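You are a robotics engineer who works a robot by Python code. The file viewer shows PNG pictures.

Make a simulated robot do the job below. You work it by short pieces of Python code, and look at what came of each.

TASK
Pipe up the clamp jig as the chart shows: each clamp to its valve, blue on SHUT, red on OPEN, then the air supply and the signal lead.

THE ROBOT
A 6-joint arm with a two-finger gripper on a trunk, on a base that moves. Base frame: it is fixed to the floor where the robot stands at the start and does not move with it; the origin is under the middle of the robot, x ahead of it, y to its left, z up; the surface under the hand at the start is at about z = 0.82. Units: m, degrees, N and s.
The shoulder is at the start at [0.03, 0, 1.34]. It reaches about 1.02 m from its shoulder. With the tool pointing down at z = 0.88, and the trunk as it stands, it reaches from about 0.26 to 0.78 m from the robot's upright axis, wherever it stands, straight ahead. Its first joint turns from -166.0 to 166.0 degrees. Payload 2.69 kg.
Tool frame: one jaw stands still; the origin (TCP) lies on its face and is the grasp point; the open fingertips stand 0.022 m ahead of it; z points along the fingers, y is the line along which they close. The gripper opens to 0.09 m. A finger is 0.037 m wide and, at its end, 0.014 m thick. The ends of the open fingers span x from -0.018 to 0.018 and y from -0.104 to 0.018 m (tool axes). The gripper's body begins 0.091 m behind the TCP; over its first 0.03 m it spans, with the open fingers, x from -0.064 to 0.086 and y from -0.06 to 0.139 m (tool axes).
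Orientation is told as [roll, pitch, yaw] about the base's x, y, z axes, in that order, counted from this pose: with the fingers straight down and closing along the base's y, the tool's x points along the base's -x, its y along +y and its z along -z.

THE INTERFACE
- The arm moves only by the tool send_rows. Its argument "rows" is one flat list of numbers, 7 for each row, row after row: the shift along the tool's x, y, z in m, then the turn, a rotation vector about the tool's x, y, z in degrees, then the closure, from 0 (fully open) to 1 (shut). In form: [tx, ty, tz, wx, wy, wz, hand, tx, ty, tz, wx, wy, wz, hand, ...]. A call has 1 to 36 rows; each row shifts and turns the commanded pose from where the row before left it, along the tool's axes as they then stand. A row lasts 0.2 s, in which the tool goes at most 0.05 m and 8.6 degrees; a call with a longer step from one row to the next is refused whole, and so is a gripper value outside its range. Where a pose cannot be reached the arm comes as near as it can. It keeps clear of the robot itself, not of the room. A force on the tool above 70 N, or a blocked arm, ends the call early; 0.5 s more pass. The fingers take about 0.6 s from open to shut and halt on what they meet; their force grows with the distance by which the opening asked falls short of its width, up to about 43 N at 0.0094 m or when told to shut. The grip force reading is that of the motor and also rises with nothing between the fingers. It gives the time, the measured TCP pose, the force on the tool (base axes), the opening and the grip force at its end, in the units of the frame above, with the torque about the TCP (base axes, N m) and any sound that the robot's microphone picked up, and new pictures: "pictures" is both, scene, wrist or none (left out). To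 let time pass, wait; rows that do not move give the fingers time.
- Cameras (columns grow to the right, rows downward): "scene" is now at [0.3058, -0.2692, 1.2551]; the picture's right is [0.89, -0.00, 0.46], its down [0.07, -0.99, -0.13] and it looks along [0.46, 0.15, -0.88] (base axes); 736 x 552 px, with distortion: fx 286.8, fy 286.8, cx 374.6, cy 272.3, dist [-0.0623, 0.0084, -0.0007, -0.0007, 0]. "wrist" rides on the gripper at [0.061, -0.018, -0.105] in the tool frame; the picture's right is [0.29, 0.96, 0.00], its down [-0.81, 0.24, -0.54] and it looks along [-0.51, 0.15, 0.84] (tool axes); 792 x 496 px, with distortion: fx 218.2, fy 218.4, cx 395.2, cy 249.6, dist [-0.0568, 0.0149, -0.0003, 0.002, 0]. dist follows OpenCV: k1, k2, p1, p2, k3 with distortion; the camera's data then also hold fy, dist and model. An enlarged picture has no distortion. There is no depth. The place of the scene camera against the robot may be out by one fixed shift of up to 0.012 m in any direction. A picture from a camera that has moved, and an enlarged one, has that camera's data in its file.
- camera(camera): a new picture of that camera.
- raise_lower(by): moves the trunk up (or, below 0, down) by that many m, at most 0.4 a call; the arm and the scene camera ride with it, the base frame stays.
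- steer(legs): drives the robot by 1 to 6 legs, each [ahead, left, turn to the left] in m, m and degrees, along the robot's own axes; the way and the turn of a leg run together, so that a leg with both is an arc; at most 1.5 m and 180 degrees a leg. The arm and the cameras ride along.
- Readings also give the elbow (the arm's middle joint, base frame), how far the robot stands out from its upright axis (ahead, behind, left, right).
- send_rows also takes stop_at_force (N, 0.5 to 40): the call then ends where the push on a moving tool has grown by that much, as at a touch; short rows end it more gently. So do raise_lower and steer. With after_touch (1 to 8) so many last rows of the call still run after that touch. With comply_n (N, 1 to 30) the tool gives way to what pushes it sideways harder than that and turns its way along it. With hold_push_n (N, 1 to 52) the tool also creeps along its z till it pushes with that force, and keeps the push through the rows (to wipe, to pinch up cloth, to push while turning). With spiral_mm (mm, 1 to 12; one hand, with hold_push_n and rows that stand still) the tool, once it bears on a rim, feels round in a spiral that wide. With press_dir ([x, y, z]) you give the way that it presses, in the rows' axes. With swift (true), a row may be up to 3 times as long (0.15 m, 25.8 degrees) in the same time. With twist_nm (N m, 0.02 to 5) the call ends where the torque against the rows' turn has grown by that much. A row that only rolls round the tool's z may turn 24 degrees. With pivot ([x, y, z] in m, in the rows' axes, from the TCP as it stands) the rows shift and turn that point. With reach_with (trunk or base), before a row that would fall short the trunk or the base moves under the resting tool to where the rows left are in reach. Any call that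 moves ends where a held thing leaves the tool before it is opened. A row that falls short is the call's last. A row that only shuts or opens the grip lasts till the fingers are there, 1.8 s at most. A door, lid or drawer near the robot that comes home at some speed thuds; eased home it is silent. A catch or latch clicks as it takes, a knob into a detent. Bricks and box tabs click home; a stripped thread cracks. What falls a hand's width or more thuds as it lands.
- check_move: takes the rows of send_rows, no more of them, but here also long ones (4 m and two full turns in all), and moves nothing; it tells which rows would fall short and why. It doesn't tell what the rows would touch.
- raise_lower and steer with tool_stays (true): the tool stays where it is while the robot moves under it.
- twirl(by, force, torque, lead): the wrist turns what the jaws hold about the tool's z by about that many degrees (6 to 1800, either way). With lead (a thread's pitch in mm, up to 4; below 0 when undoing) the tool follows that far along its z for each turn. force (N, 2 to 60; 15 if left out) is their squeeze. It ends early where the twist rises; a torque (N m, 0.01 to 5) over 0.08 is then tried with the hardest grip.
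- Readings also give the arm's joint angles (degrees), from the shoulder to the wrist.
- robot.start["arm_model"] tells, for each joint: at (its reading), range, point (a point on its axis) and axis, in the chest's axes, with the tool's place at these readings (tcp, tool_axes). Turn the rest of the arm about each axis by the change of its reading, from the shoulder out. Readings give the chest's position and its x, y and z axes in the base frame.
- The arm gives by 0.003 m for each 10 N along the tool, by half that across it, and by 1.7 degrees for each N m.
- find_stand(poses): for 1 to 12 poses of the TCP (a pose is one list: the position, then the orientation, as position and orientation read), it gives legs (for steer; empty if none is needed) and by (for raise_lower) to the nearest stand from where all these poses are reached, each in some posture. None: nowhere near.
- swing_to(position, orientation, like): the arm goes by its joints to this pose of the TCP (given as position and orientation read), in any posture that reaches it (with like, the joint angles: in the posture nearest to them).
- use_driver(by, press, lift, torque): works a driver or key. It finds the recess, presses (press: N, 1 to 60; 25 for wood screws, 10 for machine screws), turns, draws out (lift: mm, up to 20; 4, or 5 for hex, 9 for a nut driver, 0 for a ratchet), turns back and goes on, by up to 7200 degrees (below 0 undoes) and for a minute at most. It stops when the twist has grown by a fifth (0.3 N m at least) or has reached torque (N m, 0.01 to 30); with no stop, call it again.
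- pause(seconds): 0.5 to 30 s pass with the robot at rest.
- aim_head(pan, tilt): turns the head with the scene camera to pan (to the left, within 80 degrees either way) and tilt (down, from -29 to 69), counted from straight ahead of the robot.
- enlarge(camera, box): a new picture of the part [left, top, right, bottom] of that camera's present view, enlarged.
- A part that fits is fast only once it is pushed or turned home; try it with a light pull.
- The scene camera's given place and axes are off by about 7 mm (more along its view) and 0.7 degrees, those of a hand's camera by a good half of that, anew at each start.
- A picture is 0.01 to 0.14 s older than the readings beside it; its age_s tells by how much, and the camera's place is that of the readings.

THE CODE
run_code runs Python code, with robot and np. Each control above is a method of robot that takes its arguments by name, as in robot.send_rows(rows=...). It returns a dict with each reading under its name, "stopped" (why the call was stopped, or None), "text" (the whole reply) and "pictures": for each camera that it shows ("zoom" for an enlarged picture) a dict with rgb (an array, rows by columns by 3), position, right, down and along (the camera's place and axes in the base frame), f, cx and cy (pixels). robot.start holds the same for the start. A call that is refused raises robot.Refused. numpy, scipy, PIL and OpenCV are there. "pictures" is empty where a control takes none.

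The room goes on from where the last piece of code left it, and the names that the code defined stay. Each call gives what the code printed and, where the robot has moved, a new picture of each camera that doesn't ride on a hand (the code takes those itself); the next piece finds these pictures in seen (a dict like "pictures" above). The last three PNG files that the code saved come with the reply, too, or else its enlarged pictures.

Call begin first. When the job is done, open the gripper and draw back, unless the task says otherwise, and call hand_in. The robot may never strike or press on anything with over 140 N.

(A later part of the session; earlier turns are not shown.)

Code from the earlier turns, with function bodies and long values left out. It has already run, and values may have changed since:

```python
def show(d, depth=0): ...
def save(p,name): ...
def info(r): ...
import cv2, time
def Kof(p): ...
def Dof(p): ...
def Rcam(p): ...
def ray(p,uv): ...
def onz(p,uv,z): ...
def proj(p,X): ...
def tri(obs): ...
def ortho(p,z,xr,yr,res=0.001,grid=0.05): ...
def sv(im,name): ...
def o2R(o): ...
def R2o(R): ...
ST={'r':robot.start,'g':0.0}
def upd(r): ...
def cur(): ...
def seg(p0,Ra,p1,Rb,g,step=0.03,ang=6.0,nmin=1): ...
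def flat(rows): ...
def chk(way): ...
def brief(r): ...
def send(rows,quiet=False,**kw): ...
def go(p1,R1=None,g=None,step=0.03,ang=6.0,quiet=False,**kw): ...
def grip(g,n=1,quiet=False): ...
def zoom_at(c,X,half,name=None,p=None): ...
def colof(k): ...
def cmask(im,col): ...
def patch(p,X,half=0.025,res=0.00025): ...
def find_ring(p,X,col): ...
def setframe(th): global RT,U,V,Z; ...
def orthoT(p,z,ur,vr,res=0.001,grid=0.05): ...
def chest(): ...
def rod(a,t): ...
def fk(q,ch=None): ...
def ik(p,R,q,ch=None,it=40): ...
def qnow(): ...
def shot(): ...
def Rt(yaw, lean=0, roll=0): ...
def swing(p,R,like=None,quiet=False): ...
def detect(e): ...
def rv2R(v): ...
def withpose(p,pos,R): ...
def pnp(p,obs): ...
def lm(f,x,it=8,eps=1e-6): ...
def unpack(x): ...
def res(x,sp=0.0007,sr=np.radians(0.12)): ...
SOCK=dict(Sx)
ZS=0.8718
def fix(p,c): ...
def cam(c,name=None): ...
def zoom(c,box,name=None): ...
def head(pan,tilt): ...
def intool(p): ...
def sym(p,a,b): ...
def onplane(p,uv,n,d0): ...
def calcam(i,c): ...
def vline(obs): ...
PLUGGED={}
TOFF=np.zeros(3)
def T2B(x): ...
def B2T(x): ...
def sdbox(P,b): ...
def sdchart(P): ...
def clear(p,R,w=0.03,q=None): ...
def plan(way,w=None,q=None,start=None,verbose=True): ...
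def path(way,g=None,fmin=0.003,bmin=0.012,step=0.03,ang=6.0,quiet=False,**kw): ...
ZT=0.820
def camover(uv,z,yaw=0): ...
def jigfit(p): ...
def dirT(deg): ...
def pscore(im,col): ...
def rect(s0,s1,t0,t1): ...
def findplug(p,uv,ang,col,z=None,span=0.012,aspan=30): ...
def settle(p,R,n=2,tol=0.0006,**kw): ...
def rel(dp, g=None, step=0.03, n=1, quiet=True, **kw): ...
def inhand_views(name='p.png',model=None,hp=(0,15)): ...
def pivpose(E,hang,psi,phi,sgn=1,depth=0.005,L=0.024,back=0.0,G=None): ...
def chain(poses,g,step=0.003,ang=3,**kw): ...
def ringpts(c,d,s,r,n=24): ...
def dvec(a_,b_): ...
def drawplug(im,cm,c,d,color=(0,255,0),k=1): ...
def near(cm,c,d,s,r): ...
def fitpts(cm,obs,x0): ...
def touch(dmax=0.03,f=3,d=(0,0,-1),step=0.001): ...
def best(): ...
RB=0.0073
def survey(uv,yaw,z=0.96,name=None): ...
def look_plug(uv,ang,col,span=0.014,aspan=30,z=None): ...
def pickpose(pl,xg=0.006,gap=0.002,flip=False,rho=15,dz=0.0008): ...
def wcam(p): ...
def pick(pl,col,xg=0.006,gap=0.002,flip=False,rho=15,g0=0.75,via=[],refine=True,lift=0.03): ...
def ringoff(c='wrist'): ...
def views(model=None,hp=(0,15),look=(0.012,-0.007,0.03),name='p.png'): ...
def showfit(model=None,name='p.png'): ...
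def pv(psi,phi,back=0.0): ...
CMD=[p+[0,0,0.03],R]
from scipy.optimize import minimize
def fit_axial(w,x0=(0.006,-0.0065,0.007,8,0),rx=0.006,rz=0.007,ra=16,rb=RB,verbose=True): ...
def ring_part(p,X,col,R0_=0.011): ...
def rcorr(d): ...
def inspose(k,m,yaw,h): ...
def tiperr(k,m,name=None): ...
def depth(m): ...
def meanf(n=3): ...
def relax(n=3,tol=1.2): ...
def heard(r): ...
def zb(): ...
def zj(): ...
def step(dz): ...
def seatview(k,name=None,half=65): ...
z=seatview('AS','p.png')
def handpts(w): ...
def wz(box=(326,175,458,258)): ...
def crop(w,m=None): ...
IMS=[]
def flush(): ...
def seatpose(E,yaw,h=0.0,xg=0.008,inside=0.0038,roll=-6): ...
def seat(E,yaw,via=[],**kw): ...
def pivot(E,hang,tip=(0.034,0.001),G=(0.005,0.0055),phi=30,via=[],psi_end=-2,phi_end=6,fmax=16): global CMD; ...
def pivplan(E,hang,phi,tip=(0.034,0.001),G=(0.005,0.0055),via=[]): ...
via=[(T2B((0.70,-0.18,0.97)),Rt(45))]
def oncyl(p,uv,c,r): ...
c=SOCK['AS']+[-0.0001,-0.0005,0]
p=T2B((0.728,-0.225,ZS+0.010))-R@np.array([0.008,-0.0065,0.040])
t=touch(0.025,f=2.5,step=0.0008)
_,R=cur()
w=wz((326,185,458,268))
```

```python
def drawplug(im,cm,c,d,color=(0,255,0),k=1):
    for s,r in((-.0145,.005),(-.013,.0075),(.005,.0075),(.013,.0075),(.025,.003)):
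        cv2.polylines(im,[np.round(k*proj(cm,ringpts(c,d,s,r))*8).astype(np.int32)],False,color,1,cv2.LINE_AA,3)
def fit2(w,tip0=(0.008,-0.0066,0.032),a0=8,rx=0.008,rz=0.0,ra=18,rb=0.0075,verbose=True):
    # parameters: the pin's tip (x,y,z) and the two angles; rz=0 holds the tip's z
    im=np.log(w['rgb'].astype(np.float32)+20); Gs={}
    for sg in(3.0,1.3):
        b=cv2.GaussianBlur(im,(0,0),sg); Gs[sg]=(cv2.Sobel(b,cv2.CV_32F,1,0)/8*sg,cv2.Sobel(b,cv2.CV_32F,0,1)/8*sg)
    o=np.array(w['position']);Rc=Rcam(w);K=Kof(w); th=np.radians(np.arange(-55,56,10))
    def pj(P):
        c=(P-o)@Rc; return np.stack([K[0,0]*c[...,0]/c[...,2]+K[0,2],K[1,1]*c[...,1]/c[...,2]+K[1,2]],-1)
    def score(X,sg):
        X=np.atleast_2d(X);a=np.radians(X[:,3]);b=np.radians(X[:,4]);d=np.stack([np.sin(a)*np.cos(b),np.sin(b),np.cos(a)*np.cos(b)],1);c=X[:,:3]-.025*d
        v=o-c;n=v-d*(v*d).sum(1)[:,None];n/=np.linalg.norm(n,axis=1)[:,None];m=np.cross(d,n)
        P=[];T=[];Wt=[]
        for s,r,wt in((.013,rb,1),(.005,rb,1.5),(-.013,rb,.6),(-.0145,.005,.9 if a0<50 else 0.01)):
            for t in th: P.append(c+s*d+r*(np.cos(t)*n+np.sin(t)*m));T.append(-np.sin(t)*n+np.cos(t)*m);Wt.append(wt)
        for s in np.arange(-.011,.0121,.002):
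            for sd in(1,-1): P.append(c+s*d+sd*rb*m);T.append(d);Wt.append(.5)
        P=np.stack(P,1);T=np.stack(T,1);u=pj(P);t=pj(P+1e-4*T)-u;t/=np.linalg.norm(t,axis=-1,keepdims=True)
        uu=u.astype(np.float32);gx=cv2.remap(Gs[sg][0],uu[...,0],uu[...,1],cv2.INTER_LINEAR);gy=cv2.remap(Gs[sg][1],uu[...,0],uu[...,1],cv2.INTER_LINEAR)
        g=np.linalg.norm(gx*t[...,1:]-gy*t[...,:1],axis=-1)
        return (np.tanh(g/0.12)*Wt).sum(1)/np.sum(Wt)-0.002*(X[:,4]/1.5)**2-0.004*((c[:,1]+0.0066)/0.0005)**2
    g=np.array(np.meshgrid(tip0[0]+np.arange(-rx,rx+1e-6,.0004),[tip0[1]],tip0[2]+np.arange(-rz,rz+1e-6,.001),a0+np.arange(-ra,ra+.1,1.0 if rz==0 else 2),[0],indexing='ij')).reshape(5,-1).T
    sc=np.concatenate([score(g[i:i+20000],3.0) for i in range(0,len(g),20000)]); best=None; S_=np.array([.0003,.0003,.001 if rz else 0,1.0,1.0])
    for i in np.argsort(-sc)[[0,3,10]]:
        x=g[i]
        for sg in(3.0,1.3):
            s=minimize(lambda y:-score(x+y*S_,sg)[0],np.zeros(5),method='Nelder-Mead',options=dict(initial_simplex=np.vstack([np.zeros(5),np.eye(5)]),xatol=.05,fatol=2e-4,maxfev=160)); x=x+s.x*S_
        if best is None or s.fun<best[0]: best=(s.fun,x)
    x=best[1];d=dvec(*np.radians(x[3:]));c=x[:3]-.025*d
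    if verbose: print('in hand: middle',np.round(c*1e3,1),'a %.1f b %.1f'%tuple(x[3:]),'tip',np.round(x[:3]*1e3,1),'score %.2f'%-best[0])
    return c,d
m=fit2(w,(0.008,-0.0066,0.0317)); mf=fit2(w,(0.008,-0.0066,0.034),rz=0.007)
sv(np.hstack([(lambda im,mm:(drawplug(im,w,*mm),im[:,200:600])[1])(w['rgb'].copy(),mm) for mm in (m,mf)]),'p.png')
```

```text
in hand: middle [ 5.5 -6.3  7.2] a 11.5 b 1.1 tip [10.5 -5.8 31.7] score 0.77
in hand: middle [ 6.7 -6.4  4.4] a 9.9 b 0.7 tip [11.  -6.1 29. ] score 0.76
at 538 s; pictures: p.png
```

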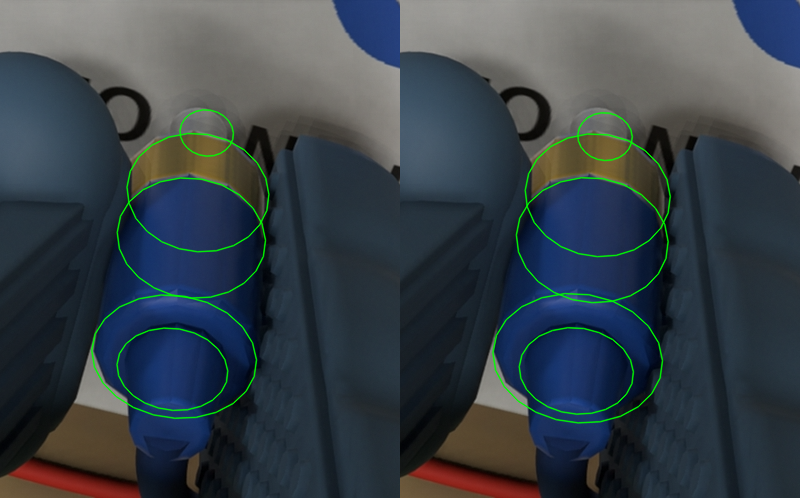

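```python
def fit2(w,tip0=(0.008,-0.0067,0.032),a0=8,rx=0.008,rz=0.0,ra=18,rb=0.0075,verbose=True,rp=0.003):
    im=np.log(w['rgb'].astype(np.float32)+20); Gs={}
    for sg in(3.0,1.3):
        b=cv2.GaussianBlur(im,(0,0),sg); Gs[sg]=(cv2.Sobel(b,cv2.CV_32F,1,0)/8*sg,cv2.Sobel(b,cv2.CV_32F,0,1)/8*sg)
    o=np.array(w['position']);Rc=Rcam(w);K=Kof(w); th=np.radians(np.arange(-55,56,10))
    def pj(P):
        c=(P-o)@Rc; return np.stack([K[0,0]*c[...,0]/c[...,2]+K[0,2],K[1,1]*c[...,1]/c[...,2]+K[1,2]],-1)
    def score(X,sg):
        X=np.atleast_2d(X);a=np.radians(X[:,3]);b=np.radians(X[:,4]);d=np.stack([np.sin(a)*np.cos(b),np.sin(b),np.cos(a)*np.cos(b)],1);c=X[:,:3]-.025*d
        v=o-c;n=v-d*(v*d).sum(1)[:,None];n/=np.linalg.norm(n,axis=1)[:,None];m=np.cross(d,n)
        P=[];T=[];Wt=[]
        for s,r,wt in((.013,rb,1),(.005,rb,1.5),(-.013,rb,.5),(-.0145,.005,.9 if a0<50 else 0.01),(.0245,rp,.4)):
            for t in th: P.append(c+s*d+r*(np.cos(t)*n+np.sin(t)*m));T.append(-np.sin(t)*n+np.cos(t)*m);Wt.append(wt)
        for s in np.arange(-.011,.0121,.002):
            for sd in(1,-1): P.append(c+s*d+sd*rb*m);T.append(d);Wt.append(.3)
        if a0>50:
            for s in np.arange(.016,.0241,.001):
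                for sd in(1,-1): P.append(c+s*d+sd*rp*m);T.append(d);Wt.append(.7)
        P=np.stack(P,1);T=np.stack(T,1);u=pj(P);t=pj(P+1e-4*T)-u;t/=np.linalg.norm(t,axis=-1,keepdims=True)
        uu=u.astype(np.float32);gx=cv2.remap(Gs[sg][0],uu[...,0],uu[...,1],cv2.INTER_LINEAR);gy=cv2.remap(Gs[sg][1],uu[...,0],uu[...,1],cv2.INTER_LINEAR)
        g=np.linalg.norm(gx*t[...,1:]-gy*t[...,:1],axis=-1)
        return (np.tanh(g/0.12)*Wt).sum(1)/np.sum(Wt)-0.02*(X[:,4])**2-0.01*((c[:,1]+0.0067)/0.0004)**2
    g=np.array(np.meshgrid(tip0[0]+np.arange(-rx,rx+1e-6,.0004),[tip0[1]],tip0[2]+np.arange(-rz,rz+1e-6,.001),a0+np.arange(-ra,ra+.1,1.0 if rz==0 else 2),[0],indexing='ij')).reshape(5,-1).T
    sc=np.concatenate([score(g[i:i+20000],3.0) for i in range(0,len(g),20000)]); best=None; S_=np.array([.0003,.0002,.001 if rz else 0,1.0,0.4])
    for i in np.argsort(-sc)[[0,3,10]]:
        x=g[i]
        for sg in(3.0,1.3):
            s=minimize(lambda y:-score(x+y*S_,sg)[0],np.zeros(5),method='Nelder-Mead',options=dict(initial_simplex=np.vstack([np.zeros(5),np.eye(5)]),xatol=.05,fatol=2e-4,maxfev=160)); x=x+s.x*S_
        if best is None or s.fun<best[0]: best=(s.fun,x)
    x=best[1];d=dvec(*np.radians(x[3:]));c=x[:3]-.025*d
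    if verbose: print('in hand: middle',np.round(c*1e3,1),'a %.1f b %.1f'%tuple(x[3:]),'tip',np.round(x[:3]*1e3,1),'score %.2f'%-best[0])
    return c,d
def tipof(m): return m[0]+0.025*m[1]
def aof(m): return np.degrees(np.arctan2(m[1][0],m[1][2]))
def hover(k,m,yaw,via=[],h=0.010,**kw):
    p,R=inspose(k,m,yaw,h)
    s=plan([inspose(k,m,yaw,-0.006)],start=(p,R),w=0.019,q=plan(via+[(p+[0,0,0.04],R),(p,R)],verbose=False)['q'])
    path(via+[(p+[0,0,0.04],R),(p,R)],step=0.012,ang=4,quiet=True,**kw)
    w=wz((326,185,458,268)); m=fit2(w,tipof(m),aof(m),rx=.003,ra=6,rp=PINR[colof(k)]); IMS.append(crop(w,m))
    e=tiperr(k,m); return m,e
PINR={'b':.003,'r':.003,'k':.0038,'y':.0025}
m=fit2(w,(0.008,-0.0067,0.0317))
m,e=hover('S3',m,110,via=[(T2B((0.70,-0.21,0.96)),Rt(0)),(T2B((0.68,-0.20,0.97)),Rt(60)),(T2B((0.68,-0.20,0.97)),Rt(110))]); flush()
cam('wrist','w1.png');
```

```text
in hand: middle [ 5.5 -6.5  7. ] a 9.4 b -0.4 tip [ 9.6 -6.6 31.7] score 0.73
plan: fingers {'Vb': 0.002, 'plate': 0.044} body {'chart': 0.04, 'barC': 0.091} lim 27 q5 51 jump 1 err 0.0001 [  30   53    0   84    8   51 -145]
in hand: middle [ 5.5 -6.5  7.3] a 12.1 b 0.0 tip [10.8 -6.5 31.7] score 0.79
to socket (u,v,z) mm [ -1.1   2.3 -10.1] ring r 11.1 n 44 tilt 2.8
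at 547 s; pictures: scene, p.png, w1.png
```

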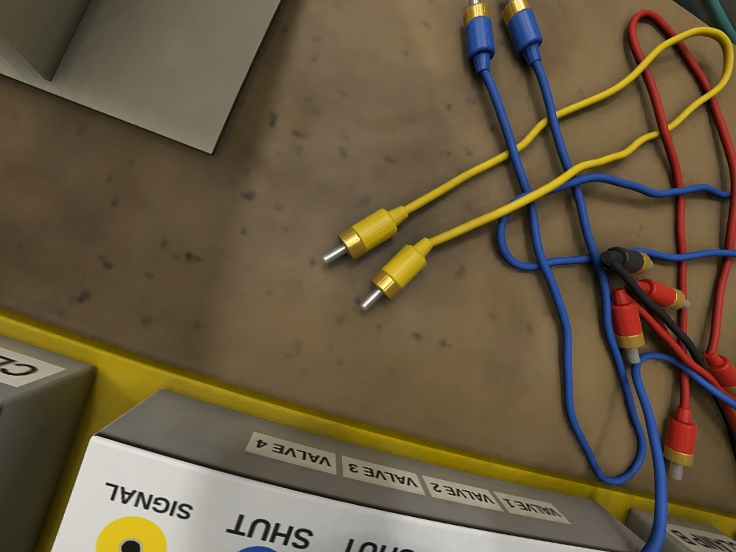

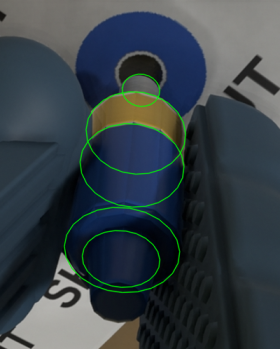

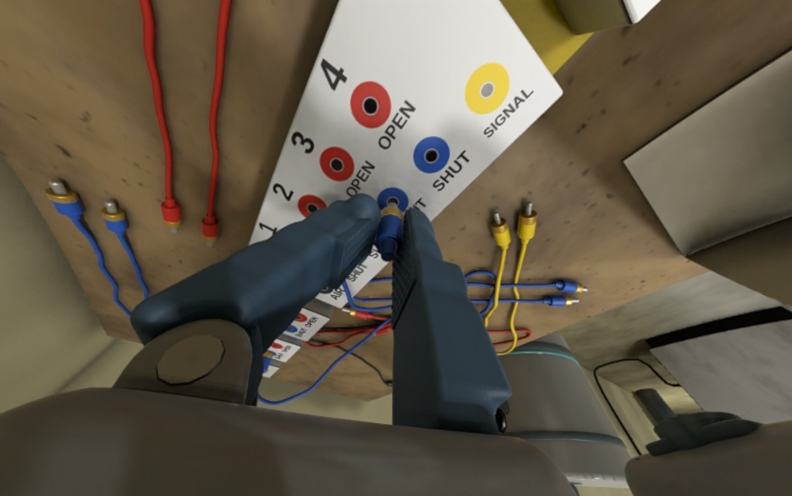

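```python
def fingerlow():
    t,R=cur(); return min((t+R@np.array([x,0.005,0.0175]))[2] for x in(-.013,.013))-0.005-ZS
def feed(until,fmax,n=14,dz=0.0015):
    f=np.zeros(3);snd=[];log=[]
    for i in range(n):
        lat=np.clip(f[:2]*0.00018,-.0006,.0006)*(np.hypot(*f[:2])>1.0)
        r=rel([lat[0],lat[1],-dz],n=2,g=ST['g']); snd+=heard(r); f=meanf(2); snd+=heard(ST['r'])
        log.append('%.1f:%.0f(%.0f)%s'%(zb(),f[2],np.hypot(*f[:2]),'*' if snd and not any('*' in l for l in log) else ''))
        if f[2]>fmax or until(f,snd): break
    print(' '.join(log),snd); return f,snd
def unload(to=2.0):
    for i in range(4):
        f=meanf(2)
        if f[2]<to+1.5: break
        rel([f[0]*0.0002,f[1]*0.0002,(f[2]-to)*0.00036],n=2)
    return f
def start_in(k,m,yaw):
    p,R=inspose(k,m,yaw,0.006); go(p,R,step=0.003,ang=2,quiet=True)
    for i in range(3):
        e=tiperr(k,m)
        if e is None: raise RuntimeError('no ring')
        if np.hypot(*e[:2])<0.0006 and i>0: break
        rel([e[0]*.85,e[1]*.85,(e[2]+0.003) if i==0 else 0],n=2)
    f,snd=feed(lambda f,s: fingerlow()<0.0007 and f[2]>6,12)
    d=depth(m); print('depth %.1f'%(d*1e3),'finger over box %.1f'%(fingerlow()*1e3))
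    return d
def finish(k,m,d,extra=0.002):
    lift=0.012-d-max(fingerlow(),0)+extra
    unload(); _,R=cur(); y=R[:,1]*[1,1,0]
    if lift>0.001:
        grip(0.82,2,quiet=True); rel(y*0.0006+[0,0,lift+0.0008],n=3); rel(-y*0.0006,n=1)
        IMS.append(crop(wz((326,185,458,268))))
        grip(0.89,2,quiet=True)
    grip(1.0,2,quiet=True); print('regrip',round(lift*1e3,1),ST['r']['width'],zb())
    if ST['r']['width']<0.011: flush(); raise RuntimeError('regrip is off the barrel')
    f,snd=feed(lambda f,s: False,21,n=18)
    relax(); f,s2=feed(lambda f,s: False,23,n=3); snd+=s2
    print('finger over box %.1f'%(fingerlow()*1e3)); unload(3); IMS.append(crop(wz((326,185,458,268))))
    return snd
def leave(k,up=0.07,g=0.79):
    grip(g,2,quiet=True); _,R=cur(); rel(R[:,1]*[1,1,0]*0.002,n=1); rel([0,0,up],step=0.012); PLUGGED[k]=1; print('force',ST['r']['force'])
m=(tipof(m)-0.025*dvec(np.radians(11),0)-[0.0003,0,0],dvec(np.radians(11),0))
d=start_in('S3',m,110)
if d>0.005:
    snd=finish('S3',m,d)
flush()
```

```text
code57:34: RuntimeWarning: invalid value encountered in arccos
  e=SOCK[k]+f[0]-tip; print('to socket (u,v,z) mm',np.round(e@RT*1e3,1),'ring r %.1f n %d'%(f[1]*1e3,f[2]),'tilt %.1f'%np.degrees(np.arccos(-(R@d)[2]))); return e
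to socket (u,v,z) mm [-0.5  0.5 -5.1] ring r 11.1 n 38 tilt nan
to socket (u,v,z) mm [-0.8 -0.6 -3.6] ring r 11.0 n 40 tilt nan
to socket (u,v,z) mm [-1.   0.1 -3.1] ring r 11.1 n 36 tilt nan
35.5:0(0) 33.6:-0(0) 33.5:-0(1) 32.3:2(1) 30.6:3(3) 28.8:5(1) 27.1:3(2) 26.9:6(2) 25.3:7(1) []
depth 7.8 finger over box 0.6
regrip 5.6 0.0132 30.2
30.1:3(2) 30.1:6(4) 29.9:8(3) 30.3:9(2) 30.1:12(2) 27.0:8(1)* 25.6:9(1) 25.5:13(2) 25.4:17(1) 25.4:19(1) 25.4:21(1) 25.3:28(3) ['heard: snap']
25.3:29(1) []
finger over box 0.7
at 584 s; pictures: scene, p.png
```

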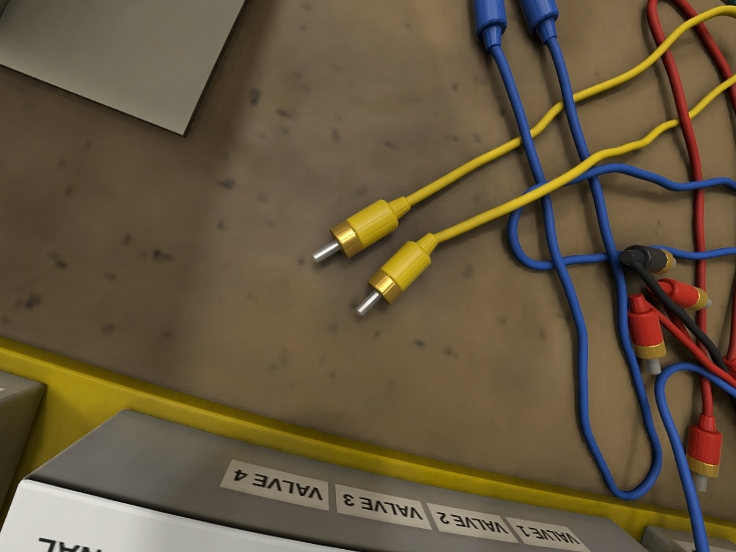

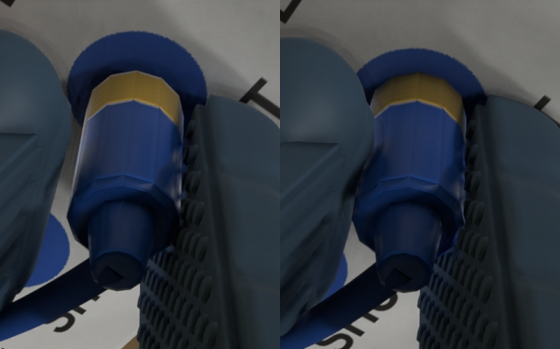

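```python
def regrip_to(hz):
    unload(); _,R=cur(); y=R[:,1]*[1,1,0]
    grip(0.82,2,quiet=True); rel(y*0.0006+[0,0,ZS+hz-cur()[0][2]],n=3)
    e=ZS+hz-cur()[0][2]; rel(-y*0.0006+[0,0,np.clip(e*.7,-.002,.002)],n=1)
    grip(0.89,2,quiet=True); grip(1.0,2,quiet=True); print('regrip at',zb(),ST['r']['width'])
    if ST['r']['width']<0.011: IMS.append(crop(wz((326,185,458,268)))); flush(); raise RuntimeError('regrip is off the barrel')
def finish(k,m,d):
    regrip_to(0.0255+0.013*np.sin(np.radians(abs(aof(m))))+max(0.012-d,0))
    f,snd=feed(lambda f,s: False,20,n=18)
    relax(2); f,s2=feed(lambda f,s: False,22,n=3); snd+=s2
    fl=fingerlow(); print('finger over box %.1f'%(fl*1e3))
    if fl<0.0013:
        regrip_to(cur()[0][2]-ZS+0.003); f,s2=feed(lambda f,s: False,20,n=14); snd+=s2; print('finger over box %.1f'%(fingerlow()*1e3))
    unload(3); IMS.append(crop(wz((326,185,458,268))))
    return snd
regrip_to(0.0283); f,snd=feed(lambda f,s: False,20,n=14); print(fingerlow()); unload(3)
leave('S3')
path([(T2B((0.68,-0.1,1.15)),Rt(90)),(T2B((0.72,-0.02,1.2)),Rt(90))],quiet=True)
```

```text
regrip at 28.5 0.0132
28.5:4(2) 28.5:6(3) 28.5:10(2) 28.4:13(2) 28.4:17(3) 28.4:19(4) 28.3:21(2) []
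0.00372397728623286
force [-0.3, -0.8, 0.5]
at 606 s; pictures: scene
```

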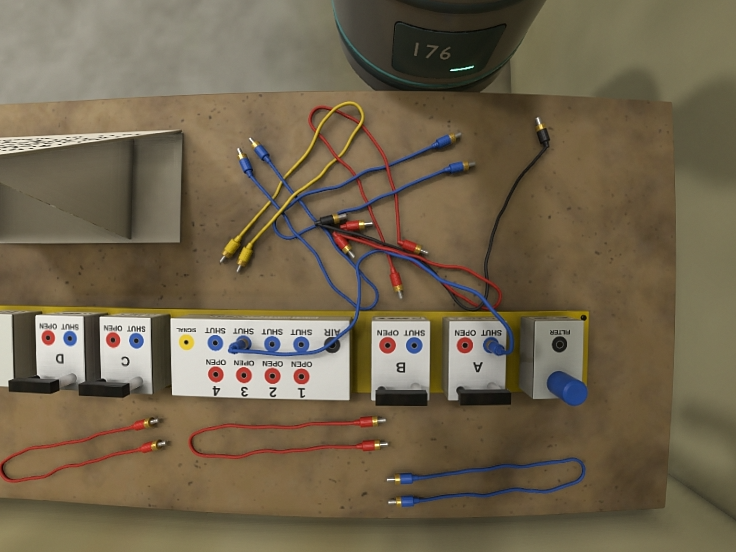

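```python
OV=cam('scene')
def pick(pl,col,xg=0.008,gap=0.002,flip=False,rho=15,g0=0.75,via=[],refine=True,lift=0.03,**kw):
    p,R=pickpose(pl,xg,gap,flip,rho)
    s=plan([(p,R)],start=(p+[0,0,0.028],R),w=0.09*(1-g0),q=plan(via+[(p+[0,0,0.08],R),(p+[0,0,0.028],R)],verbose=False)['q'])
    if s['f']<-0.002 or s['b']<0.006 or s['lim']<1.5 or s['err']>0.001: raise RuntimeError('pick refused by my check')
    path(via+[(p+[0,0,0.08],R),(p+[0,0,0.028],R)],g=g0,step=0.02,ang=6,quiet=True,**kw)
    w=wcam(zoom('wrist',[290,130,470,290])); im=pl['im']
    if refine:
        pl2=findplug(w,pl['uv'],pl['ang'],col,span=0.004,aspan=0,z=pl['z']); d=T2B((*(pl2['uv']-pl['uv']),0))-TOFF; im=pl2['im']; ax=dirT(pl['ang'])
        dl=d-ax*(d@ax); da=d@ax+(-0.002 if flip else 0.0022)
        print('wrist re-find: side %.1f along %.1f ang %.1f score %.2f'%(dl@R[:,1]*1e3,da*1e3,pl2['ang']-pl['ang'],pl2['score']))
        if pl2['score']>0.6 and np.linalg.norm(d)<0.006: p=p+dl*0.8+ax*da*0.5
    t,_=cur(); e=p-t; rel([e[0],e[1],-0.005])
    r=rel([0,0,e[2]+0.005+0.004],step=0.004,stop_at_force=3,quiet=True)
    if not r['stopped']: r=rel([0,0,-0.009],step=0.0007,stop_at_force=3)
    h=cur()[0][2]-p[2]+0.0008; print('touch height over the bench %.4f'%h)
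    IMS.append(cv2.resize(im,(349,349))); IMS.append(crop(wz((316,160,468,255))))
    if abs(h)>0.0035: flush(); raise RuntimeError('touch off')
    rel([0,0,0.0003]); grip(0.88,1,quiet=True); grip(1.0,2,quiet=True); w0=ST['r']['width']
    rel([0,0,lift],step=0.008); print('width',w0,ST['r']['width'],ST['r']['gripper_force'])
    IMS.append(crop(wz((316,160,468,255))))
    if ST['r']['width']<0.008: flush(); raise RuntimeError('plug not held')
def send(rows,quiet=False,**kw):
    r=None
    for i in range(0,len(rows),36):
        r=upd(robot.send_rows(rows=flat(rows[i:i+36]),**kw))
        if r['stopped']: break
        if heard(r) and i+36<len(rows): print(heard(r))
    ST['g']=rows[-1][6]
    soft='stop_at_force' in kw and r['stopped'] and 'as much as was asked' in r['text']
    if not quiet or (r['stopped'] and not soft): brief(r)
    elif [h for h in heard(r) if 'snap' not in h]: print(heard(r))
    return r
def at(p,uv,z=None): return B2T(onz(p,uv,ZT+RB if z is None else z))[:2]
print(at(OV,(371,421)),at(OV,(371,445)))
path([(T2B((0.70,-0.03,1.12)),Rt(0)),camover((0.855,-0.03),1.04,-90)],quiet=True)
pa=look_plug(at(OV,(371,421)),90,'r'); pb=look_plug(at(OV,(371,445)),90,'r')
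for x in(pa,pb): print(x['uv'],x['ang'],x['score'])
for rho in (0,5,10):
    p,R=pickpose(pa,0.008,rho=rho); plan([(p+[0,0,0.1],R),(p+[0,0,0.002],R)],w=0.0225)
p,R=pickpose(pb,0.008,rho=15); plan([(p+[0,0,0.1],R),(p+[0,0,0.002],R)],w=0.0225);
```

```text
[ 0.8348 -0.0301] [ 0.8732 -0.03  ]
[ 0.8352 -0.0344] 95.37125955733605 0.8850858807563782
[ 0.8728 -0.0308] 94.97664681672609 0.9065499305725098
plan: fingers {'table': 0.002, 'barB': 0.01} body {'wall': 0.026, 'barB': 0.033} lim 52 q5 49 jump 3 err 0.0000 [10 66  0 66  0 49 75]
plan: fingers {'barB': 0.003, 'table': 0.003} body {'barB': 0.024, 'wall': 0.042} lim 55 q5 40 jump 2 err 0.0000 [10 63  0 72  2 40 73]
plan: fingers {'barB': -0.001, 'Bb': 0.002} body {'barB': 0.016, 'barA': 0.052} lim 56 q5 32 jump 2 err 0.0000 [11 61  0 78  5 32 70]
plan: fingers {'table': 0.002, 'barB': 0.021} body {'wall': 0.024, 'barB': 0.027} lim 55 q5 29 jump 2 err 0.0000 [10 63  0 73  8 29 68]
at 612 s; pictures: scene, 705_zoom.png, 707_zoom.png
```

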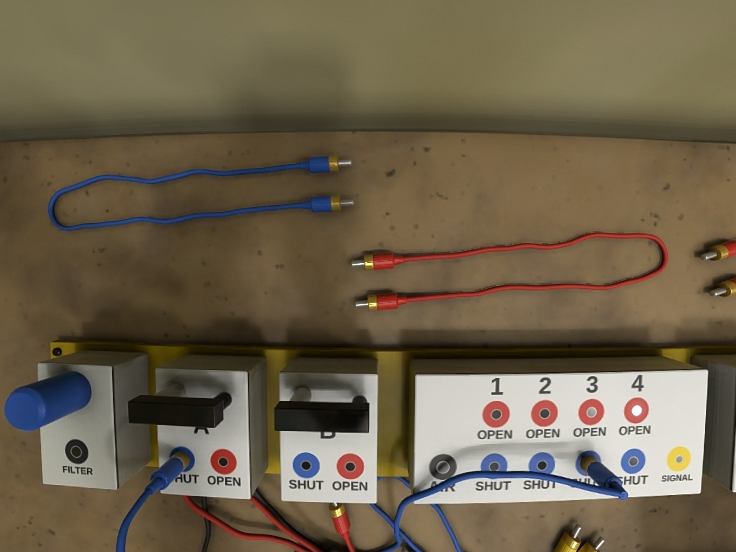

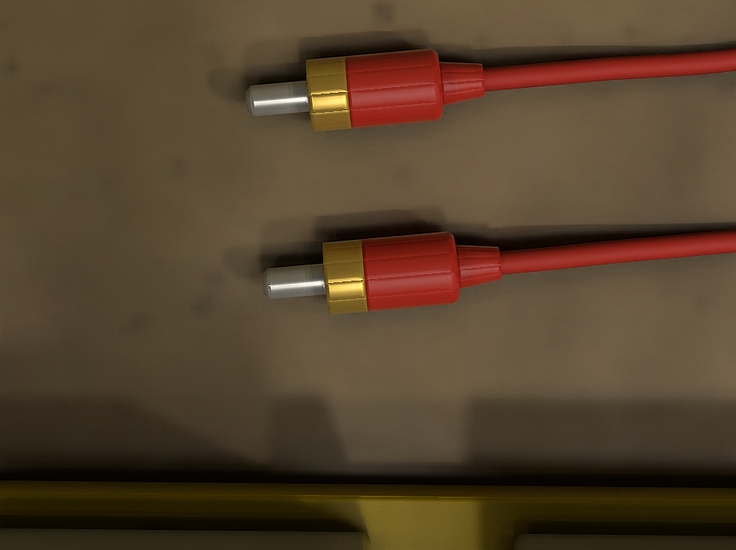

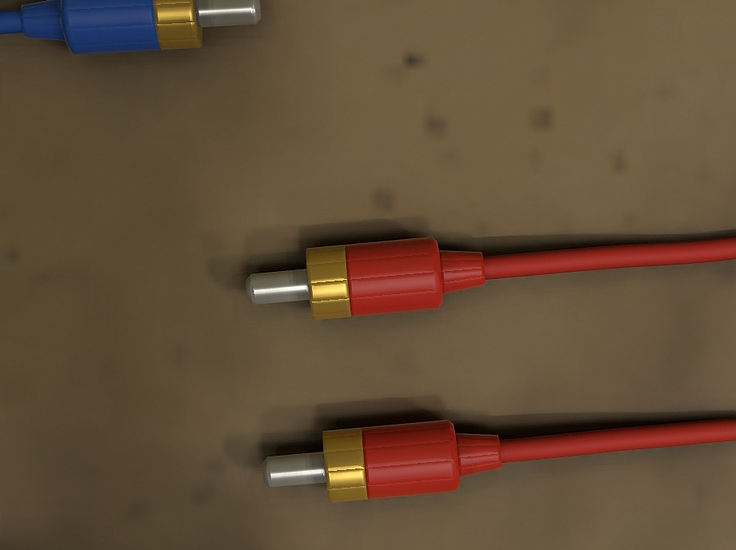

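```python
def seat(E,yaw,col='b',via=[],**kw):
    p,R=seatpose(E,yaw,0.008,**kw)
    s=plan([(p-[0,0,0.016],R)],start=(p,R),w=0.0145,q=plan(via+[(p+[0,0,0.04],R),(p,R)],verbose=False)['q'])
    if s['b']<0.006: raise RuntimeError('seat refused by my check')
    path(via+[(p+[0,0,0.04],R),(p+[0,0,0.006],R)],step=0.015,ang=5,fmin=0.001,bmin=0.008,quiet=True)
    e=p-cur()[0]; rel([e[0]*.7,e[1]*.7,e[2]],n=2)
    r=rel([0,0,-0.014],step=0.0008,stop_at_force=3); z0=cur()[0][2]; dz=z0-(p[2]-0.008)
    print('seat: contact %.1f mm off the expected height'%(dz*1e3), 'side err',np.round((cur()[0]-p)@RT*1e3,1)[:2])
    if not r['stopped'] or abs(dz)>0.003: IMS.append(crop(wz())); flush(); raise RuntimeError('seat contact off')
    grip(0.91,1,quiet=True)
    rel([0,0,-0.003],n=2); rel([0,0,-0.004],g=0.84,n=2)
    r=rel([0,0,-0.006],step=0.001,stop_at_force=4); sink=z0-cur()[0][2]; zc=0.0145+dz-sink
    grip(0.89,2,quiet=True); print('sank %.1f'%(sink*1e3),'to %.1f'%(zc*1e3),'width',ST['r']['width'],ST['r']['gripper_force'],ST['r']['mean force'])
    rel([0,0,0.025],step=0.005)
    w=wz((326,165,458,248)); m=fit2(w,(0.033,-0.0067,0.002),96,rx=.006,rz=.006,ra=12,rp=PINR[col]); IMS.append(crop(w,m))
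    if zc>0.009 or ST['r']['width']<0.0128: flush(); raise RuntimeError('not seated deep enough')
    return m
def pivot(E,hang,col='b',tip=(0.034,0.001),G=(0.005,0.0055),phi=28,via=[],psi_end=-2,phi_end=6,fmax=16):
    global CMD
    G3=np.array([G[0],-0.0067,G[1]]); v=np.array(tip)-G; L=np.linalg.norm(v)-0.003; a0=np.degrees(np.arctan2(v[0],v[1]))
    pv=lambda psi,ph,back=0.0: pivpose(E,hang,psi,ph,1,float(np.interp(psi,[0,45],[0.0035,0.0055])),L,back,G3)
    s0=a0-phi; p,R=pv(s0,phi,0.004)
    arc=[pv(s,phi) for s in np.linspace(s0,0,9)]+[pv(0,f) for f in np.linspace(phi,phi_end,4)[1:]]+[pv(psi_end,phi_end)]
    s=plan([(p+[0,0,0.03],R),(p,R)]+arc,w=0.014,start=(p+[0,0,0.031],R),q=plan(via+[(p+[0,0,0.03],R)],verbose=False)['q'])
    if s['f']<0.0 or s['b']<0.008 or s['lim']<2 or s['jump']>20 or s['chart']<0.02 or s['err']>0.001: raise RuntimeError('pivot refused by my check')
    path(via+[(p+[0,0,0.06],R),(p+[0,0,0.03],R)],step=0.015,ang=5,quiet=True)
    e=p+[0,0,0.03]-cur()[0]; rel(e*.7); print('pivot start err',np.round((cur()[0]-p-[0,0,0.03])@RT*1e3,1))
    CMD=[p+[0,0,0.03],R]
    r=chain([(p,R)],ST['g'],stop_at_force=4,quiet=True)
    if r['stopped']: raise RuntimeError('met something going down')
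    r=chain(arc[:5],ST['g'],stop_at_force=fmax,quiet=True); print('force',r['force'],r['width'],r['gripper_force'])
    if r['stopped']: IMS.append(crop(wz())); flush(); raise RuntimeError('arc stopped')
    r=chain(arc[5:],ST['g'],stop_at_force=fmax,quiet=True); print('force',r['force'],r['width'],r['gripper_force'])
    if r['stopped']: IMS.append(crop(wz())); flush(); raise RuntimeError('arc stopped')
    rel(-0.005*dirT(hang),step=0.003); rel([0,0,0.025],step=0.008)
    w=wz((326,185,458,268)); m=fit2(w,(0.009,-0.0067,0.032),10,rx=.009,rz=.005,ra=16,rp=PINR[col]); IMS.append(crop(w,m)); print(ST['r']['width'],ST['r']['gripper_force'])
    if ST['r']['width']>0.013: grip(0.93,2,quiet=True)
    return m
def sound(m,uv,yaw,col,via=[]):
    # touch the pin on a free spot of a box top to learn its depth
    R=Rt(yaw)@rcorr(m[1]); p=T2B((uv[0],uv[1],ZS+0.009))-R@tipof(m)
    path(via+[(p+[0,0,0.025],R),(p,R)],step=0.012,ang=5,quiet=True)
    r=rel([0,0,-0.02],step=0.0009,stop_at_force=2.5); assert r['stopped']
    t,R=cur(); tp=tipof(m); tz=((t[2]-ZS)+R[2,0]*tp[0]+R[2,1]*tp[1])/-R[2,2]; print('tip depth by touch %.1f'%(tz*1e3),'finger over box %.1f'%(fingerlow()*1e3))
    rel([0,0,0.015],step=0.005)
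    w=wz((326,185,458,268)); return fit2(w,(tp[0],-0.0067,tz),aof(m),rx=.005,ra=9,rp=PINR[col])
pick(pa,'r',rho=2,bmin=0.008)
m=seat((0.7825,-0.14),-90,'r',via=[(cur()[0]+[0,0,0.06],cur()[1])]); flush()
```

```text
plan: fingers {'table': 0.001, 'barB': 0.006} body {'barB': 0.028, 'wall': 0.032} lim 53 q5 45 jump 1 err 0.0000 [10 65  0 68  1 45 74]
wrist re-find: side -1.4 along 1.5 ang -0.7 score 0.90
touch height over the bench 0.0003
width 0.0112 0.0112 40.0
plan: fingers {'Vb': 0.001, 'plate': 0.031} body {'wall': 0.068, 'barB': 0.08} lim 57 q5 56 jump 1 err 0.0000 [19 61  0 69 -2 56 73]
seat: contact 0.0 mm off the expected height side err [1.1 1. ]
sank 8.7 to 5.8 width 0.0134 18.8 [-0.49, 0.35, 0.99]
in hand: middle [13.  -6.9 11.2] a 84.8 b -0.7 tip [37.9 -7.2 13.4] score 0.67
at 636 s; pictures: scene, p.png
```

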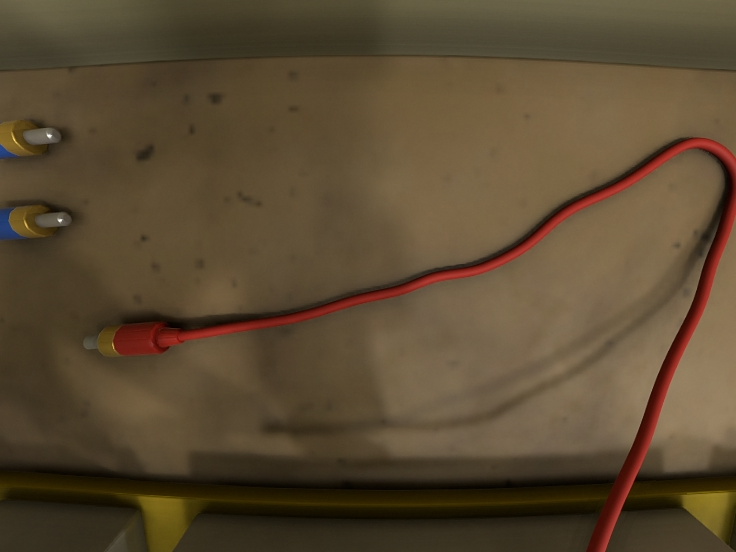

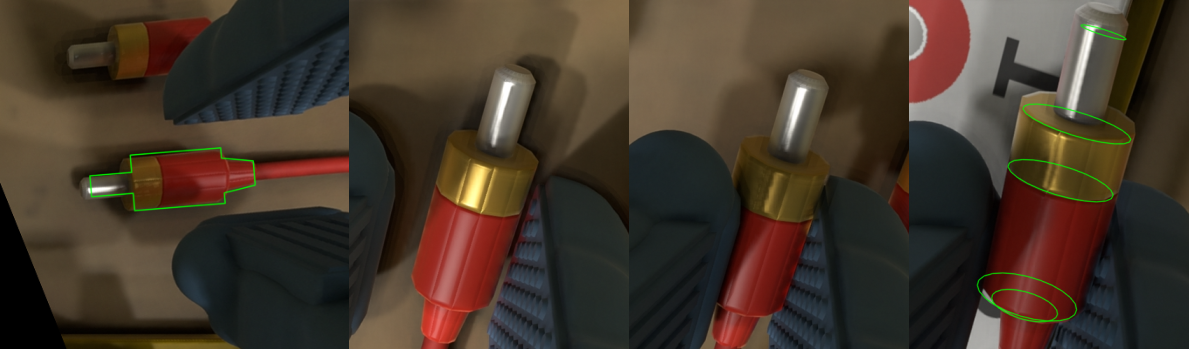

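```python
w=wz((326,155,458,238)); m=fit2(w,(0.037,-0.0067,0.003),94,rx=.007,rz=.005,ra=12)
head(10,20); s=intool(cam('scene')); u,v=proj(s,np.array([0.025,-0.007,0.008])); s=intool(zoom('scene',[u-100,min(v,477)-75,u+100,min(v,477)+75]))
im=s['rgb'].copy(); drawplug(im,s,*m); IMS.append(crop(w,m)); IMS.append(cv2.resize(im,(467,349))); flush(); head(0,0);
```

```text
in hand: middle [14.2 -7.1  9.6] a 88.6 b -1.1 tip [39.1 -7.5 10.2] score 0.61
at 638 s; pictures: scene, p.png
```

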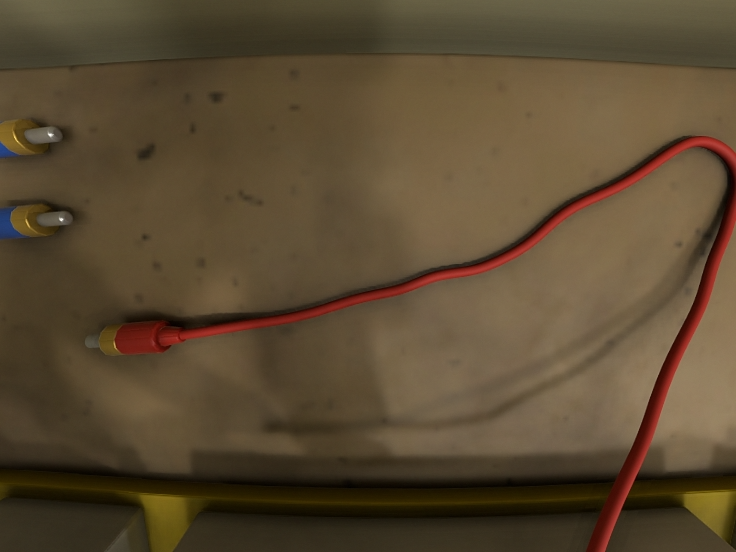

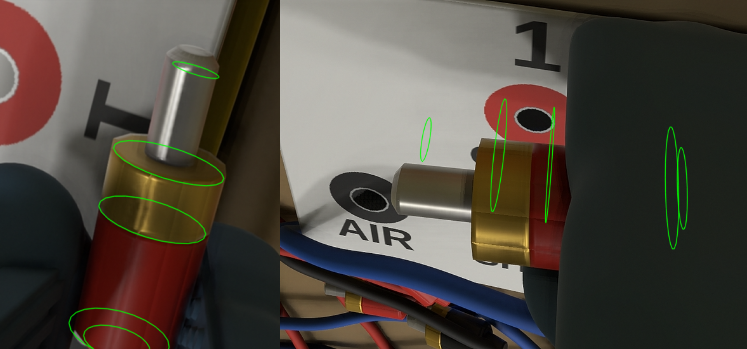

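```python
PL_=0.026; PINR={'b':.0032,'r':.0032,'k':.004,'y':.0026}
def tipof(m): return m[0]+PL_*m[1]
def inspose(k,m,yaw,h): R=Rt(yaw)@rcorr(m[1]); return SOCK[k]+[0,0,h]-R@tipof(m),R
def depth(m): t,R=cur(); return ZS-(t+R@tipof(m))[2]
def tiperr(k,m):
    w=wcam(zoom('wrist',[326,170,458,253])); t,R=cur(); f=ring_part(w,SOCK[k],colof(k))
    if f is None: print('ring not found'); return None
    e=SOCK[k]+f[0]-(t+R@tipof(m)); print('to socket (u,v,z) mm',np.round(e@RT*1e3,1),'r %.1f n %d'%(f[1]*1e3,f[2])); return e
def drawplug(im,cm,c,d,color=(0,255,0),k=1):
    for s,r in((-.0145,.005),(-.013,.0075),(.005,.0075),(.013,.0075),(PL_-.0008,.003)):
        cv2.polylines(im,[np.round(k*proj(cm,ringpts(c,d,s,r))*8).astype(np.int32)],False,color,1,cv2.LINE_AA,3)
def fit2(ws,tip0=(0.008,-0.0067,0.032),a0=8,rx=0.008,rz=0.0,ra=18,rb=0.0075,verbose=True,rp=0.0032):
    if isinstance(ws,dict): ws=[ws]
    VS=[]
    for w in ws:
        im=np.log(w['rgb'].astype(np.float32)+20); Gs={}
        for sg in(3.0,1.3):
            s_=sg*(1.5 if w['cam']=='s' else 1); b=cv2.GaussianBlur(im,(0,0),s_); Gs[sg]=(cv2.Sobel(b,cv2.CV_32F,1,0)/8*s_,cv2.Sobel(b,cv2.CV_32F,0,1)/8*s_)
        VS.append((np.array(w['position']),Rcam(w),Kof(w),Gs,w['cam']))
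    th=np.radians(np.arange(-55,56,10))
    def score(X,sg):
        X=np.atleast_2d(X);a=np.radians(X[:,3]);b=np.radians(X[:,4]);d=np.stack([np.sin(a)*np.cos(b),np.sin(b),np.cos(a)*np.cos(b)],1);c=X[:,:3]-PL_*d;tot=0
        for o,Rc,K,Gs,cn in VS:
            def pj(P):
                c=(P-o)@Rc; return np.stack([K[0,0]*c[...,0]/c[...,2]+K[0,2],K[1,1]*c[...,1]/c[...,2]+K[1,2]],-1)
            v=o-c;n=v-d*(v*d).sum(1)[:,None];n/=np.linalg.norm(n,axis=1)[:,None];m=np.cross(d,n);P=[];T=[];Wt=[]
            arcs=((.013,rb,1),(.005,rb,1.5),(-.013,rb,.5),(-.0145,.005,.9 if a0<50 else 0.01),(PL_-.001,rp,.4 if a0<50 else 0.01)) if cn=='w' else ((.013,rb,.6),(PL_-.0003,rp*.8,.7))
            for s,r,wt in arcs:
                for t in th: P.append(c+s*d+r*(np.cos(t)*n+np.sin(t)*m));T.append(-np.sin(t)*n+np.cos(t)*m);Wt.append(wt)
            if cn=='w':
                for s in np.arange(-.011,.0121,.002):
                    for sd in(1,-1): P.append(c+s*d+sd*rb*m);T.append(d);Wt.append(.3)
            if a0>50:
                for s in np.arange(.016,.0241,.001):
                    for sd in(1,-1): P.append(c+s*d+sd*rp*m);T.append(d);Wt.append(.7 if cn=='w' else 1.2)
            P=np.stack(P,1);T=np.stack(T,1);u=pj(P);t=pj(P+1e-4*T)-u;t/=np.linalg.norm(t,axis=-1,keepdims=True)
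            uu=u.astype(np.float32);gx=cv2.remap(Gs[sg][0],uu[...,0],uu[...,1],cv2.INTER_LINEAR);gy=cv2.remap(Gs[sg][1],uu[...,0],uu[...,1],cv2.INTER_LINEAR)
            tot=tot+(np.tanh(np.linalg.norm(gx*t[...,1:]-gy*t[...,:1],axis=-1)/0.12)*Wt).sum(1)/np.sum(Wt)/len(VS)
        return tot-0.02*(X[:,4])**2-0.01*((c[:,1]+0.0067)/0.0004)**2
    g=np.array(np.meshgrid(tip0[0]+np.arange(-rx,rx+1e-6,.0004 if a0<50 else .0007),[tip0[1]],tip0[2]+np.arange(-rz,rz+1e-6,.001 if a0<50 else .0007),a0+np.arange(-ra,ra+.1,1.0 if rz==0 else 2),[0],indexing='ij')).reshape(5,-1).T
    sc=np.concatenate([score(g[i:i+20000],3.0) for i in range(0,len(g),20000)]); best=None; S_=np.array([.0003,.0002,.0007 if rz else 0,1.0,0.4])
    for i in np.argsort(-sc)[[0,3,10]]:
        x=g[i]
        for sg in((3.0,1.3) if len(VS)==1 else (3.0,)):
            s=minimize(lambda y:-score(x+y*S_,sg)[0],np.zeros(5),method='Nelder-Mead',options=dict(initial_simplex=np.vstack([np.zeros(5),np.eye(5)]),xatol=.05,fatol=2e-4,maxfev=160)); x=x+s.x*S_
        if best is None or s.fun<best[0]: best=(s.fun,x)
    x=best[1];d=dvec(*np.radians(x[3:]));c=x[:3]-PL_*d
    if verbose: print('in hand: middle',np.round(c*1e3,1),'a %.1f b %.1f'%tuple(x[3:]),'tip',np.round(x[:3]*1e3,1),'score %.2f'%-best[0])
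    return c,d
def cross_fit(col):
    h0=ST['r']['head pan, tilt']; head(10,20); w=wz((326,158,458,241))
    s=intool(cam('scene')); u,v=proj(s,np.array([0.025,-0.007,0.006])); s=intool(zoom('scene',[u-100,min(v,477)-75,u+100,min(v,477)+75]))
    m=fit2([w,s],(0.036,-0.0067,0.003),95,rx=.011,rz=.008,ra=12,rp=PINR[col])
    im=s['rgb'].copy(); drawplug(im,s,*m); IMS.append(crop(w,m)); IMS.append(cv2.resize(im,(467,349))[:,60:360]); head(*h0); return m
m=cross_fit('r')
R=Rt(0,5); tp=tipof(m); p=T2B((0.7825+0.005,-0.25,ZS-0.0065))-R@tp
path([(cur()[0]+[0,0,0.04],cur()[1]),(T2B((0.82,-0.2,0.96)),Rt(-45)),(p+[0,0,0.05],R),(p,R)],step=0.012,ang=5,fmin=0.002)
r=rel(-0.012*U,step=0.0008,stop_at_force=3); u0=B2T(cur()[0])[0]; print('wall at',B2T(cur()[0]+R@tp),r['stopped'])
flush()
```

```text
in hand: middle [16.9 -6.8  4.8] a 98.4 b -0.3 tip [42.6 -7.   1. ] score 0.79
plan: fingers {'Vb': 0.026, 'table': 0.026} body {'Vb': 0.053, 'wall': 0.065} lim 51 q5 51 jump 5 err 0.0000 [ 26  67   0  57   3  51 -28]
clock: 647.2 | position: [0.7572, -0.4201, 0.8702] | orientation: [-0.4, -4.9, -12.5] | force: [-0.5, 0.7, -0.2] | wrist_torque: [0.02, 0.01, -0.02] | width: 0.0134 | gripper_force: 18.4 | joint angles: [25.9, 66.6, 0.0, 58.3, 2.3, 50.3, -27.2] | joints allow a turn about the tool's z of: [200.0, -140.0]
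wall at [ 0.7815 -0.25    0.8672] stopped in row 9: the force on the tool changed by as much as was asked; the commanded pose now lies on the row's line, as far along as the tool got
at 650 s; pictures: scene, p.png
```

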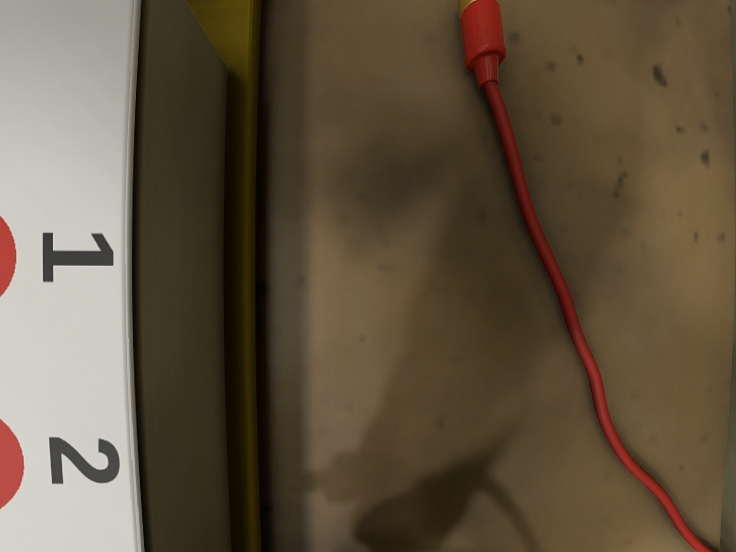

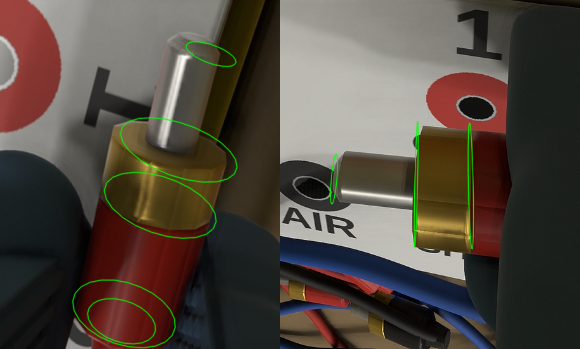

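```python
grip(0.94,1,quiet=True); grip(0.865,2,quiet=True); print(ST['r']['width'],ST['r']['gripper_force'])
for i in range(12):
    rel(-0.0013*U,n=1); f=meanf(2); du=u0-B2T(cur()[0])[0]; print('%.1f'%(du*1e3),f,ST['r']['width'],ST['r']['gripper_force'])
    if du>0.0075 or np.linalg.norm(f)>24: break
grip(0.91,1,quiet=True); rel(0.012*U,step=0.002); rel([0,0,0.04],step=0.01)
m=cross_fit('r'); flush(); print(ST['r']['width'],ST['r']['gripper_force'])
```

```text
0.0137 7.2
-1.5 [ 3.88 -0.74 -0.95] 0.0137 7.3
-0.8 [ 7.08 -2.15 -0.16] 0.0137 7.0
-0.5 [ 8.89 -2.76 -0.39] 0.0135 7.4
1.5 [ 9.02 -2.53 -0.09] 0.0135 7.7
2.8 [ 9.44 -2.9  -0.53] 0.014 7.7
3.6 [ 8.49 -3.48 -0.32] 0.014 7.9
4.8 [ 9.68 -3.6  -0.43] 0.014 8.1
6.2 [ 9.64 -2.47 -0.63] 0.014 7.4
6.2 [ 9.93 -2.44 -1.23] 0.014 8.3
8.1 [10.09 -2.62 -1.66] 0.014 8.1
in hand: middle [ 7.4 -6.8  7.5] a 97.5 b -0.2 tip [33.2 -6.9  4.1] score 0.81
0.0137 23.4
at 666 s; pictures: scene, p.png
```

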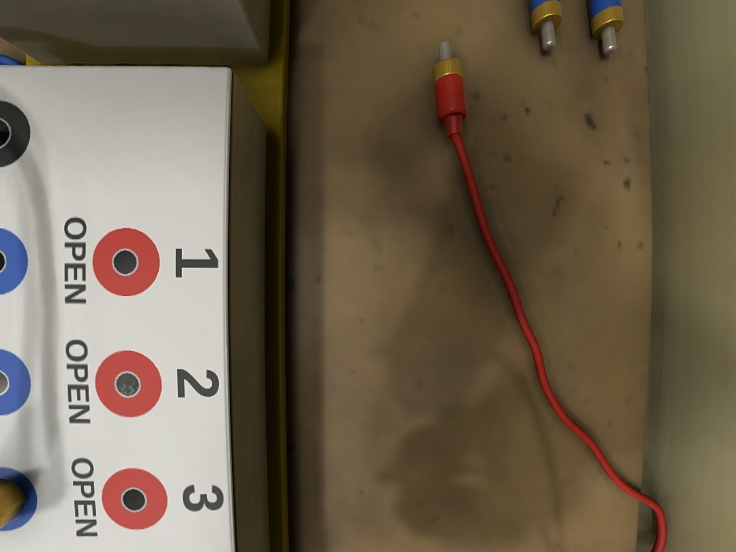

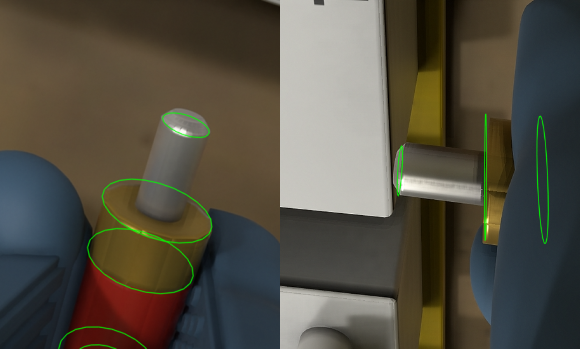

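```python
def setg(g,n=1):
    if abs(g-ST['g'])<1e-6: return
    if abs(g-ST['g'])<0.036: grip(min(1.0,max(g,ST['g'])+0.04),1,quiet=True)
    grip(g,n,quiet=True)
setg(0.89,2)
m=pivot((0.7825,-0.26),180,'r',tip=(0.0338,0.003),G=(0.004,0.006),phi=26)
m=sound(m,(0.76,-0.275),0,'r')
m,e=hover('O3',m,80,via=[(cur()[0]+[0,0,0.03],cur()[1]),(T2B((0.77,-0.22,0.96)),Rt(50))]); flush()
```

```text
plan: fingers {'Vb': 0.004, 'plate': 0.031} body {'plugS3': 0.045, 'Vb': 0.048} lim 59 q5 21 jump 11 err 0.0001 [ 29  59   0  70   4  45 -31]
pivot start err [-0.6  3.4  1.8]
force [1.1, 0.7, 2.9] 0.0132 18.4
force [-1.1, 0.4, -0.6] 0.0132 18.9
in hand: middle [ 2.8 -6.7  3.2] a 20.6 b 0.2 tip [11.9 -6.6 27.5] score 0.43
0.0132 18.6
tip depth by touch 24.2 finger over box 0.9
in hand: middle [ 4.  -6.8  0.6] a 24.5 b 0.2 tip [14.8 -6.7 24.2] score 0.44
plan: fingers {'Vb': -0.004, 'plugS3': 0.015} body {'barC': 0.047, 'plugS3': 0.059} lim 43 q5 60 jump 1 err 0.0001 [  33   60    0   72   26   60 -129]
in hand: middle [ 3.8 -6.7  1.8] a 30.4 b -0.3 tip [16.9 -6.9 24.2] score 0.44
to socket (u,v,z) mm [-1.6  2.9 -8.2] r 11.0 n 46
at 697 s; pictures: scene, p.png
```

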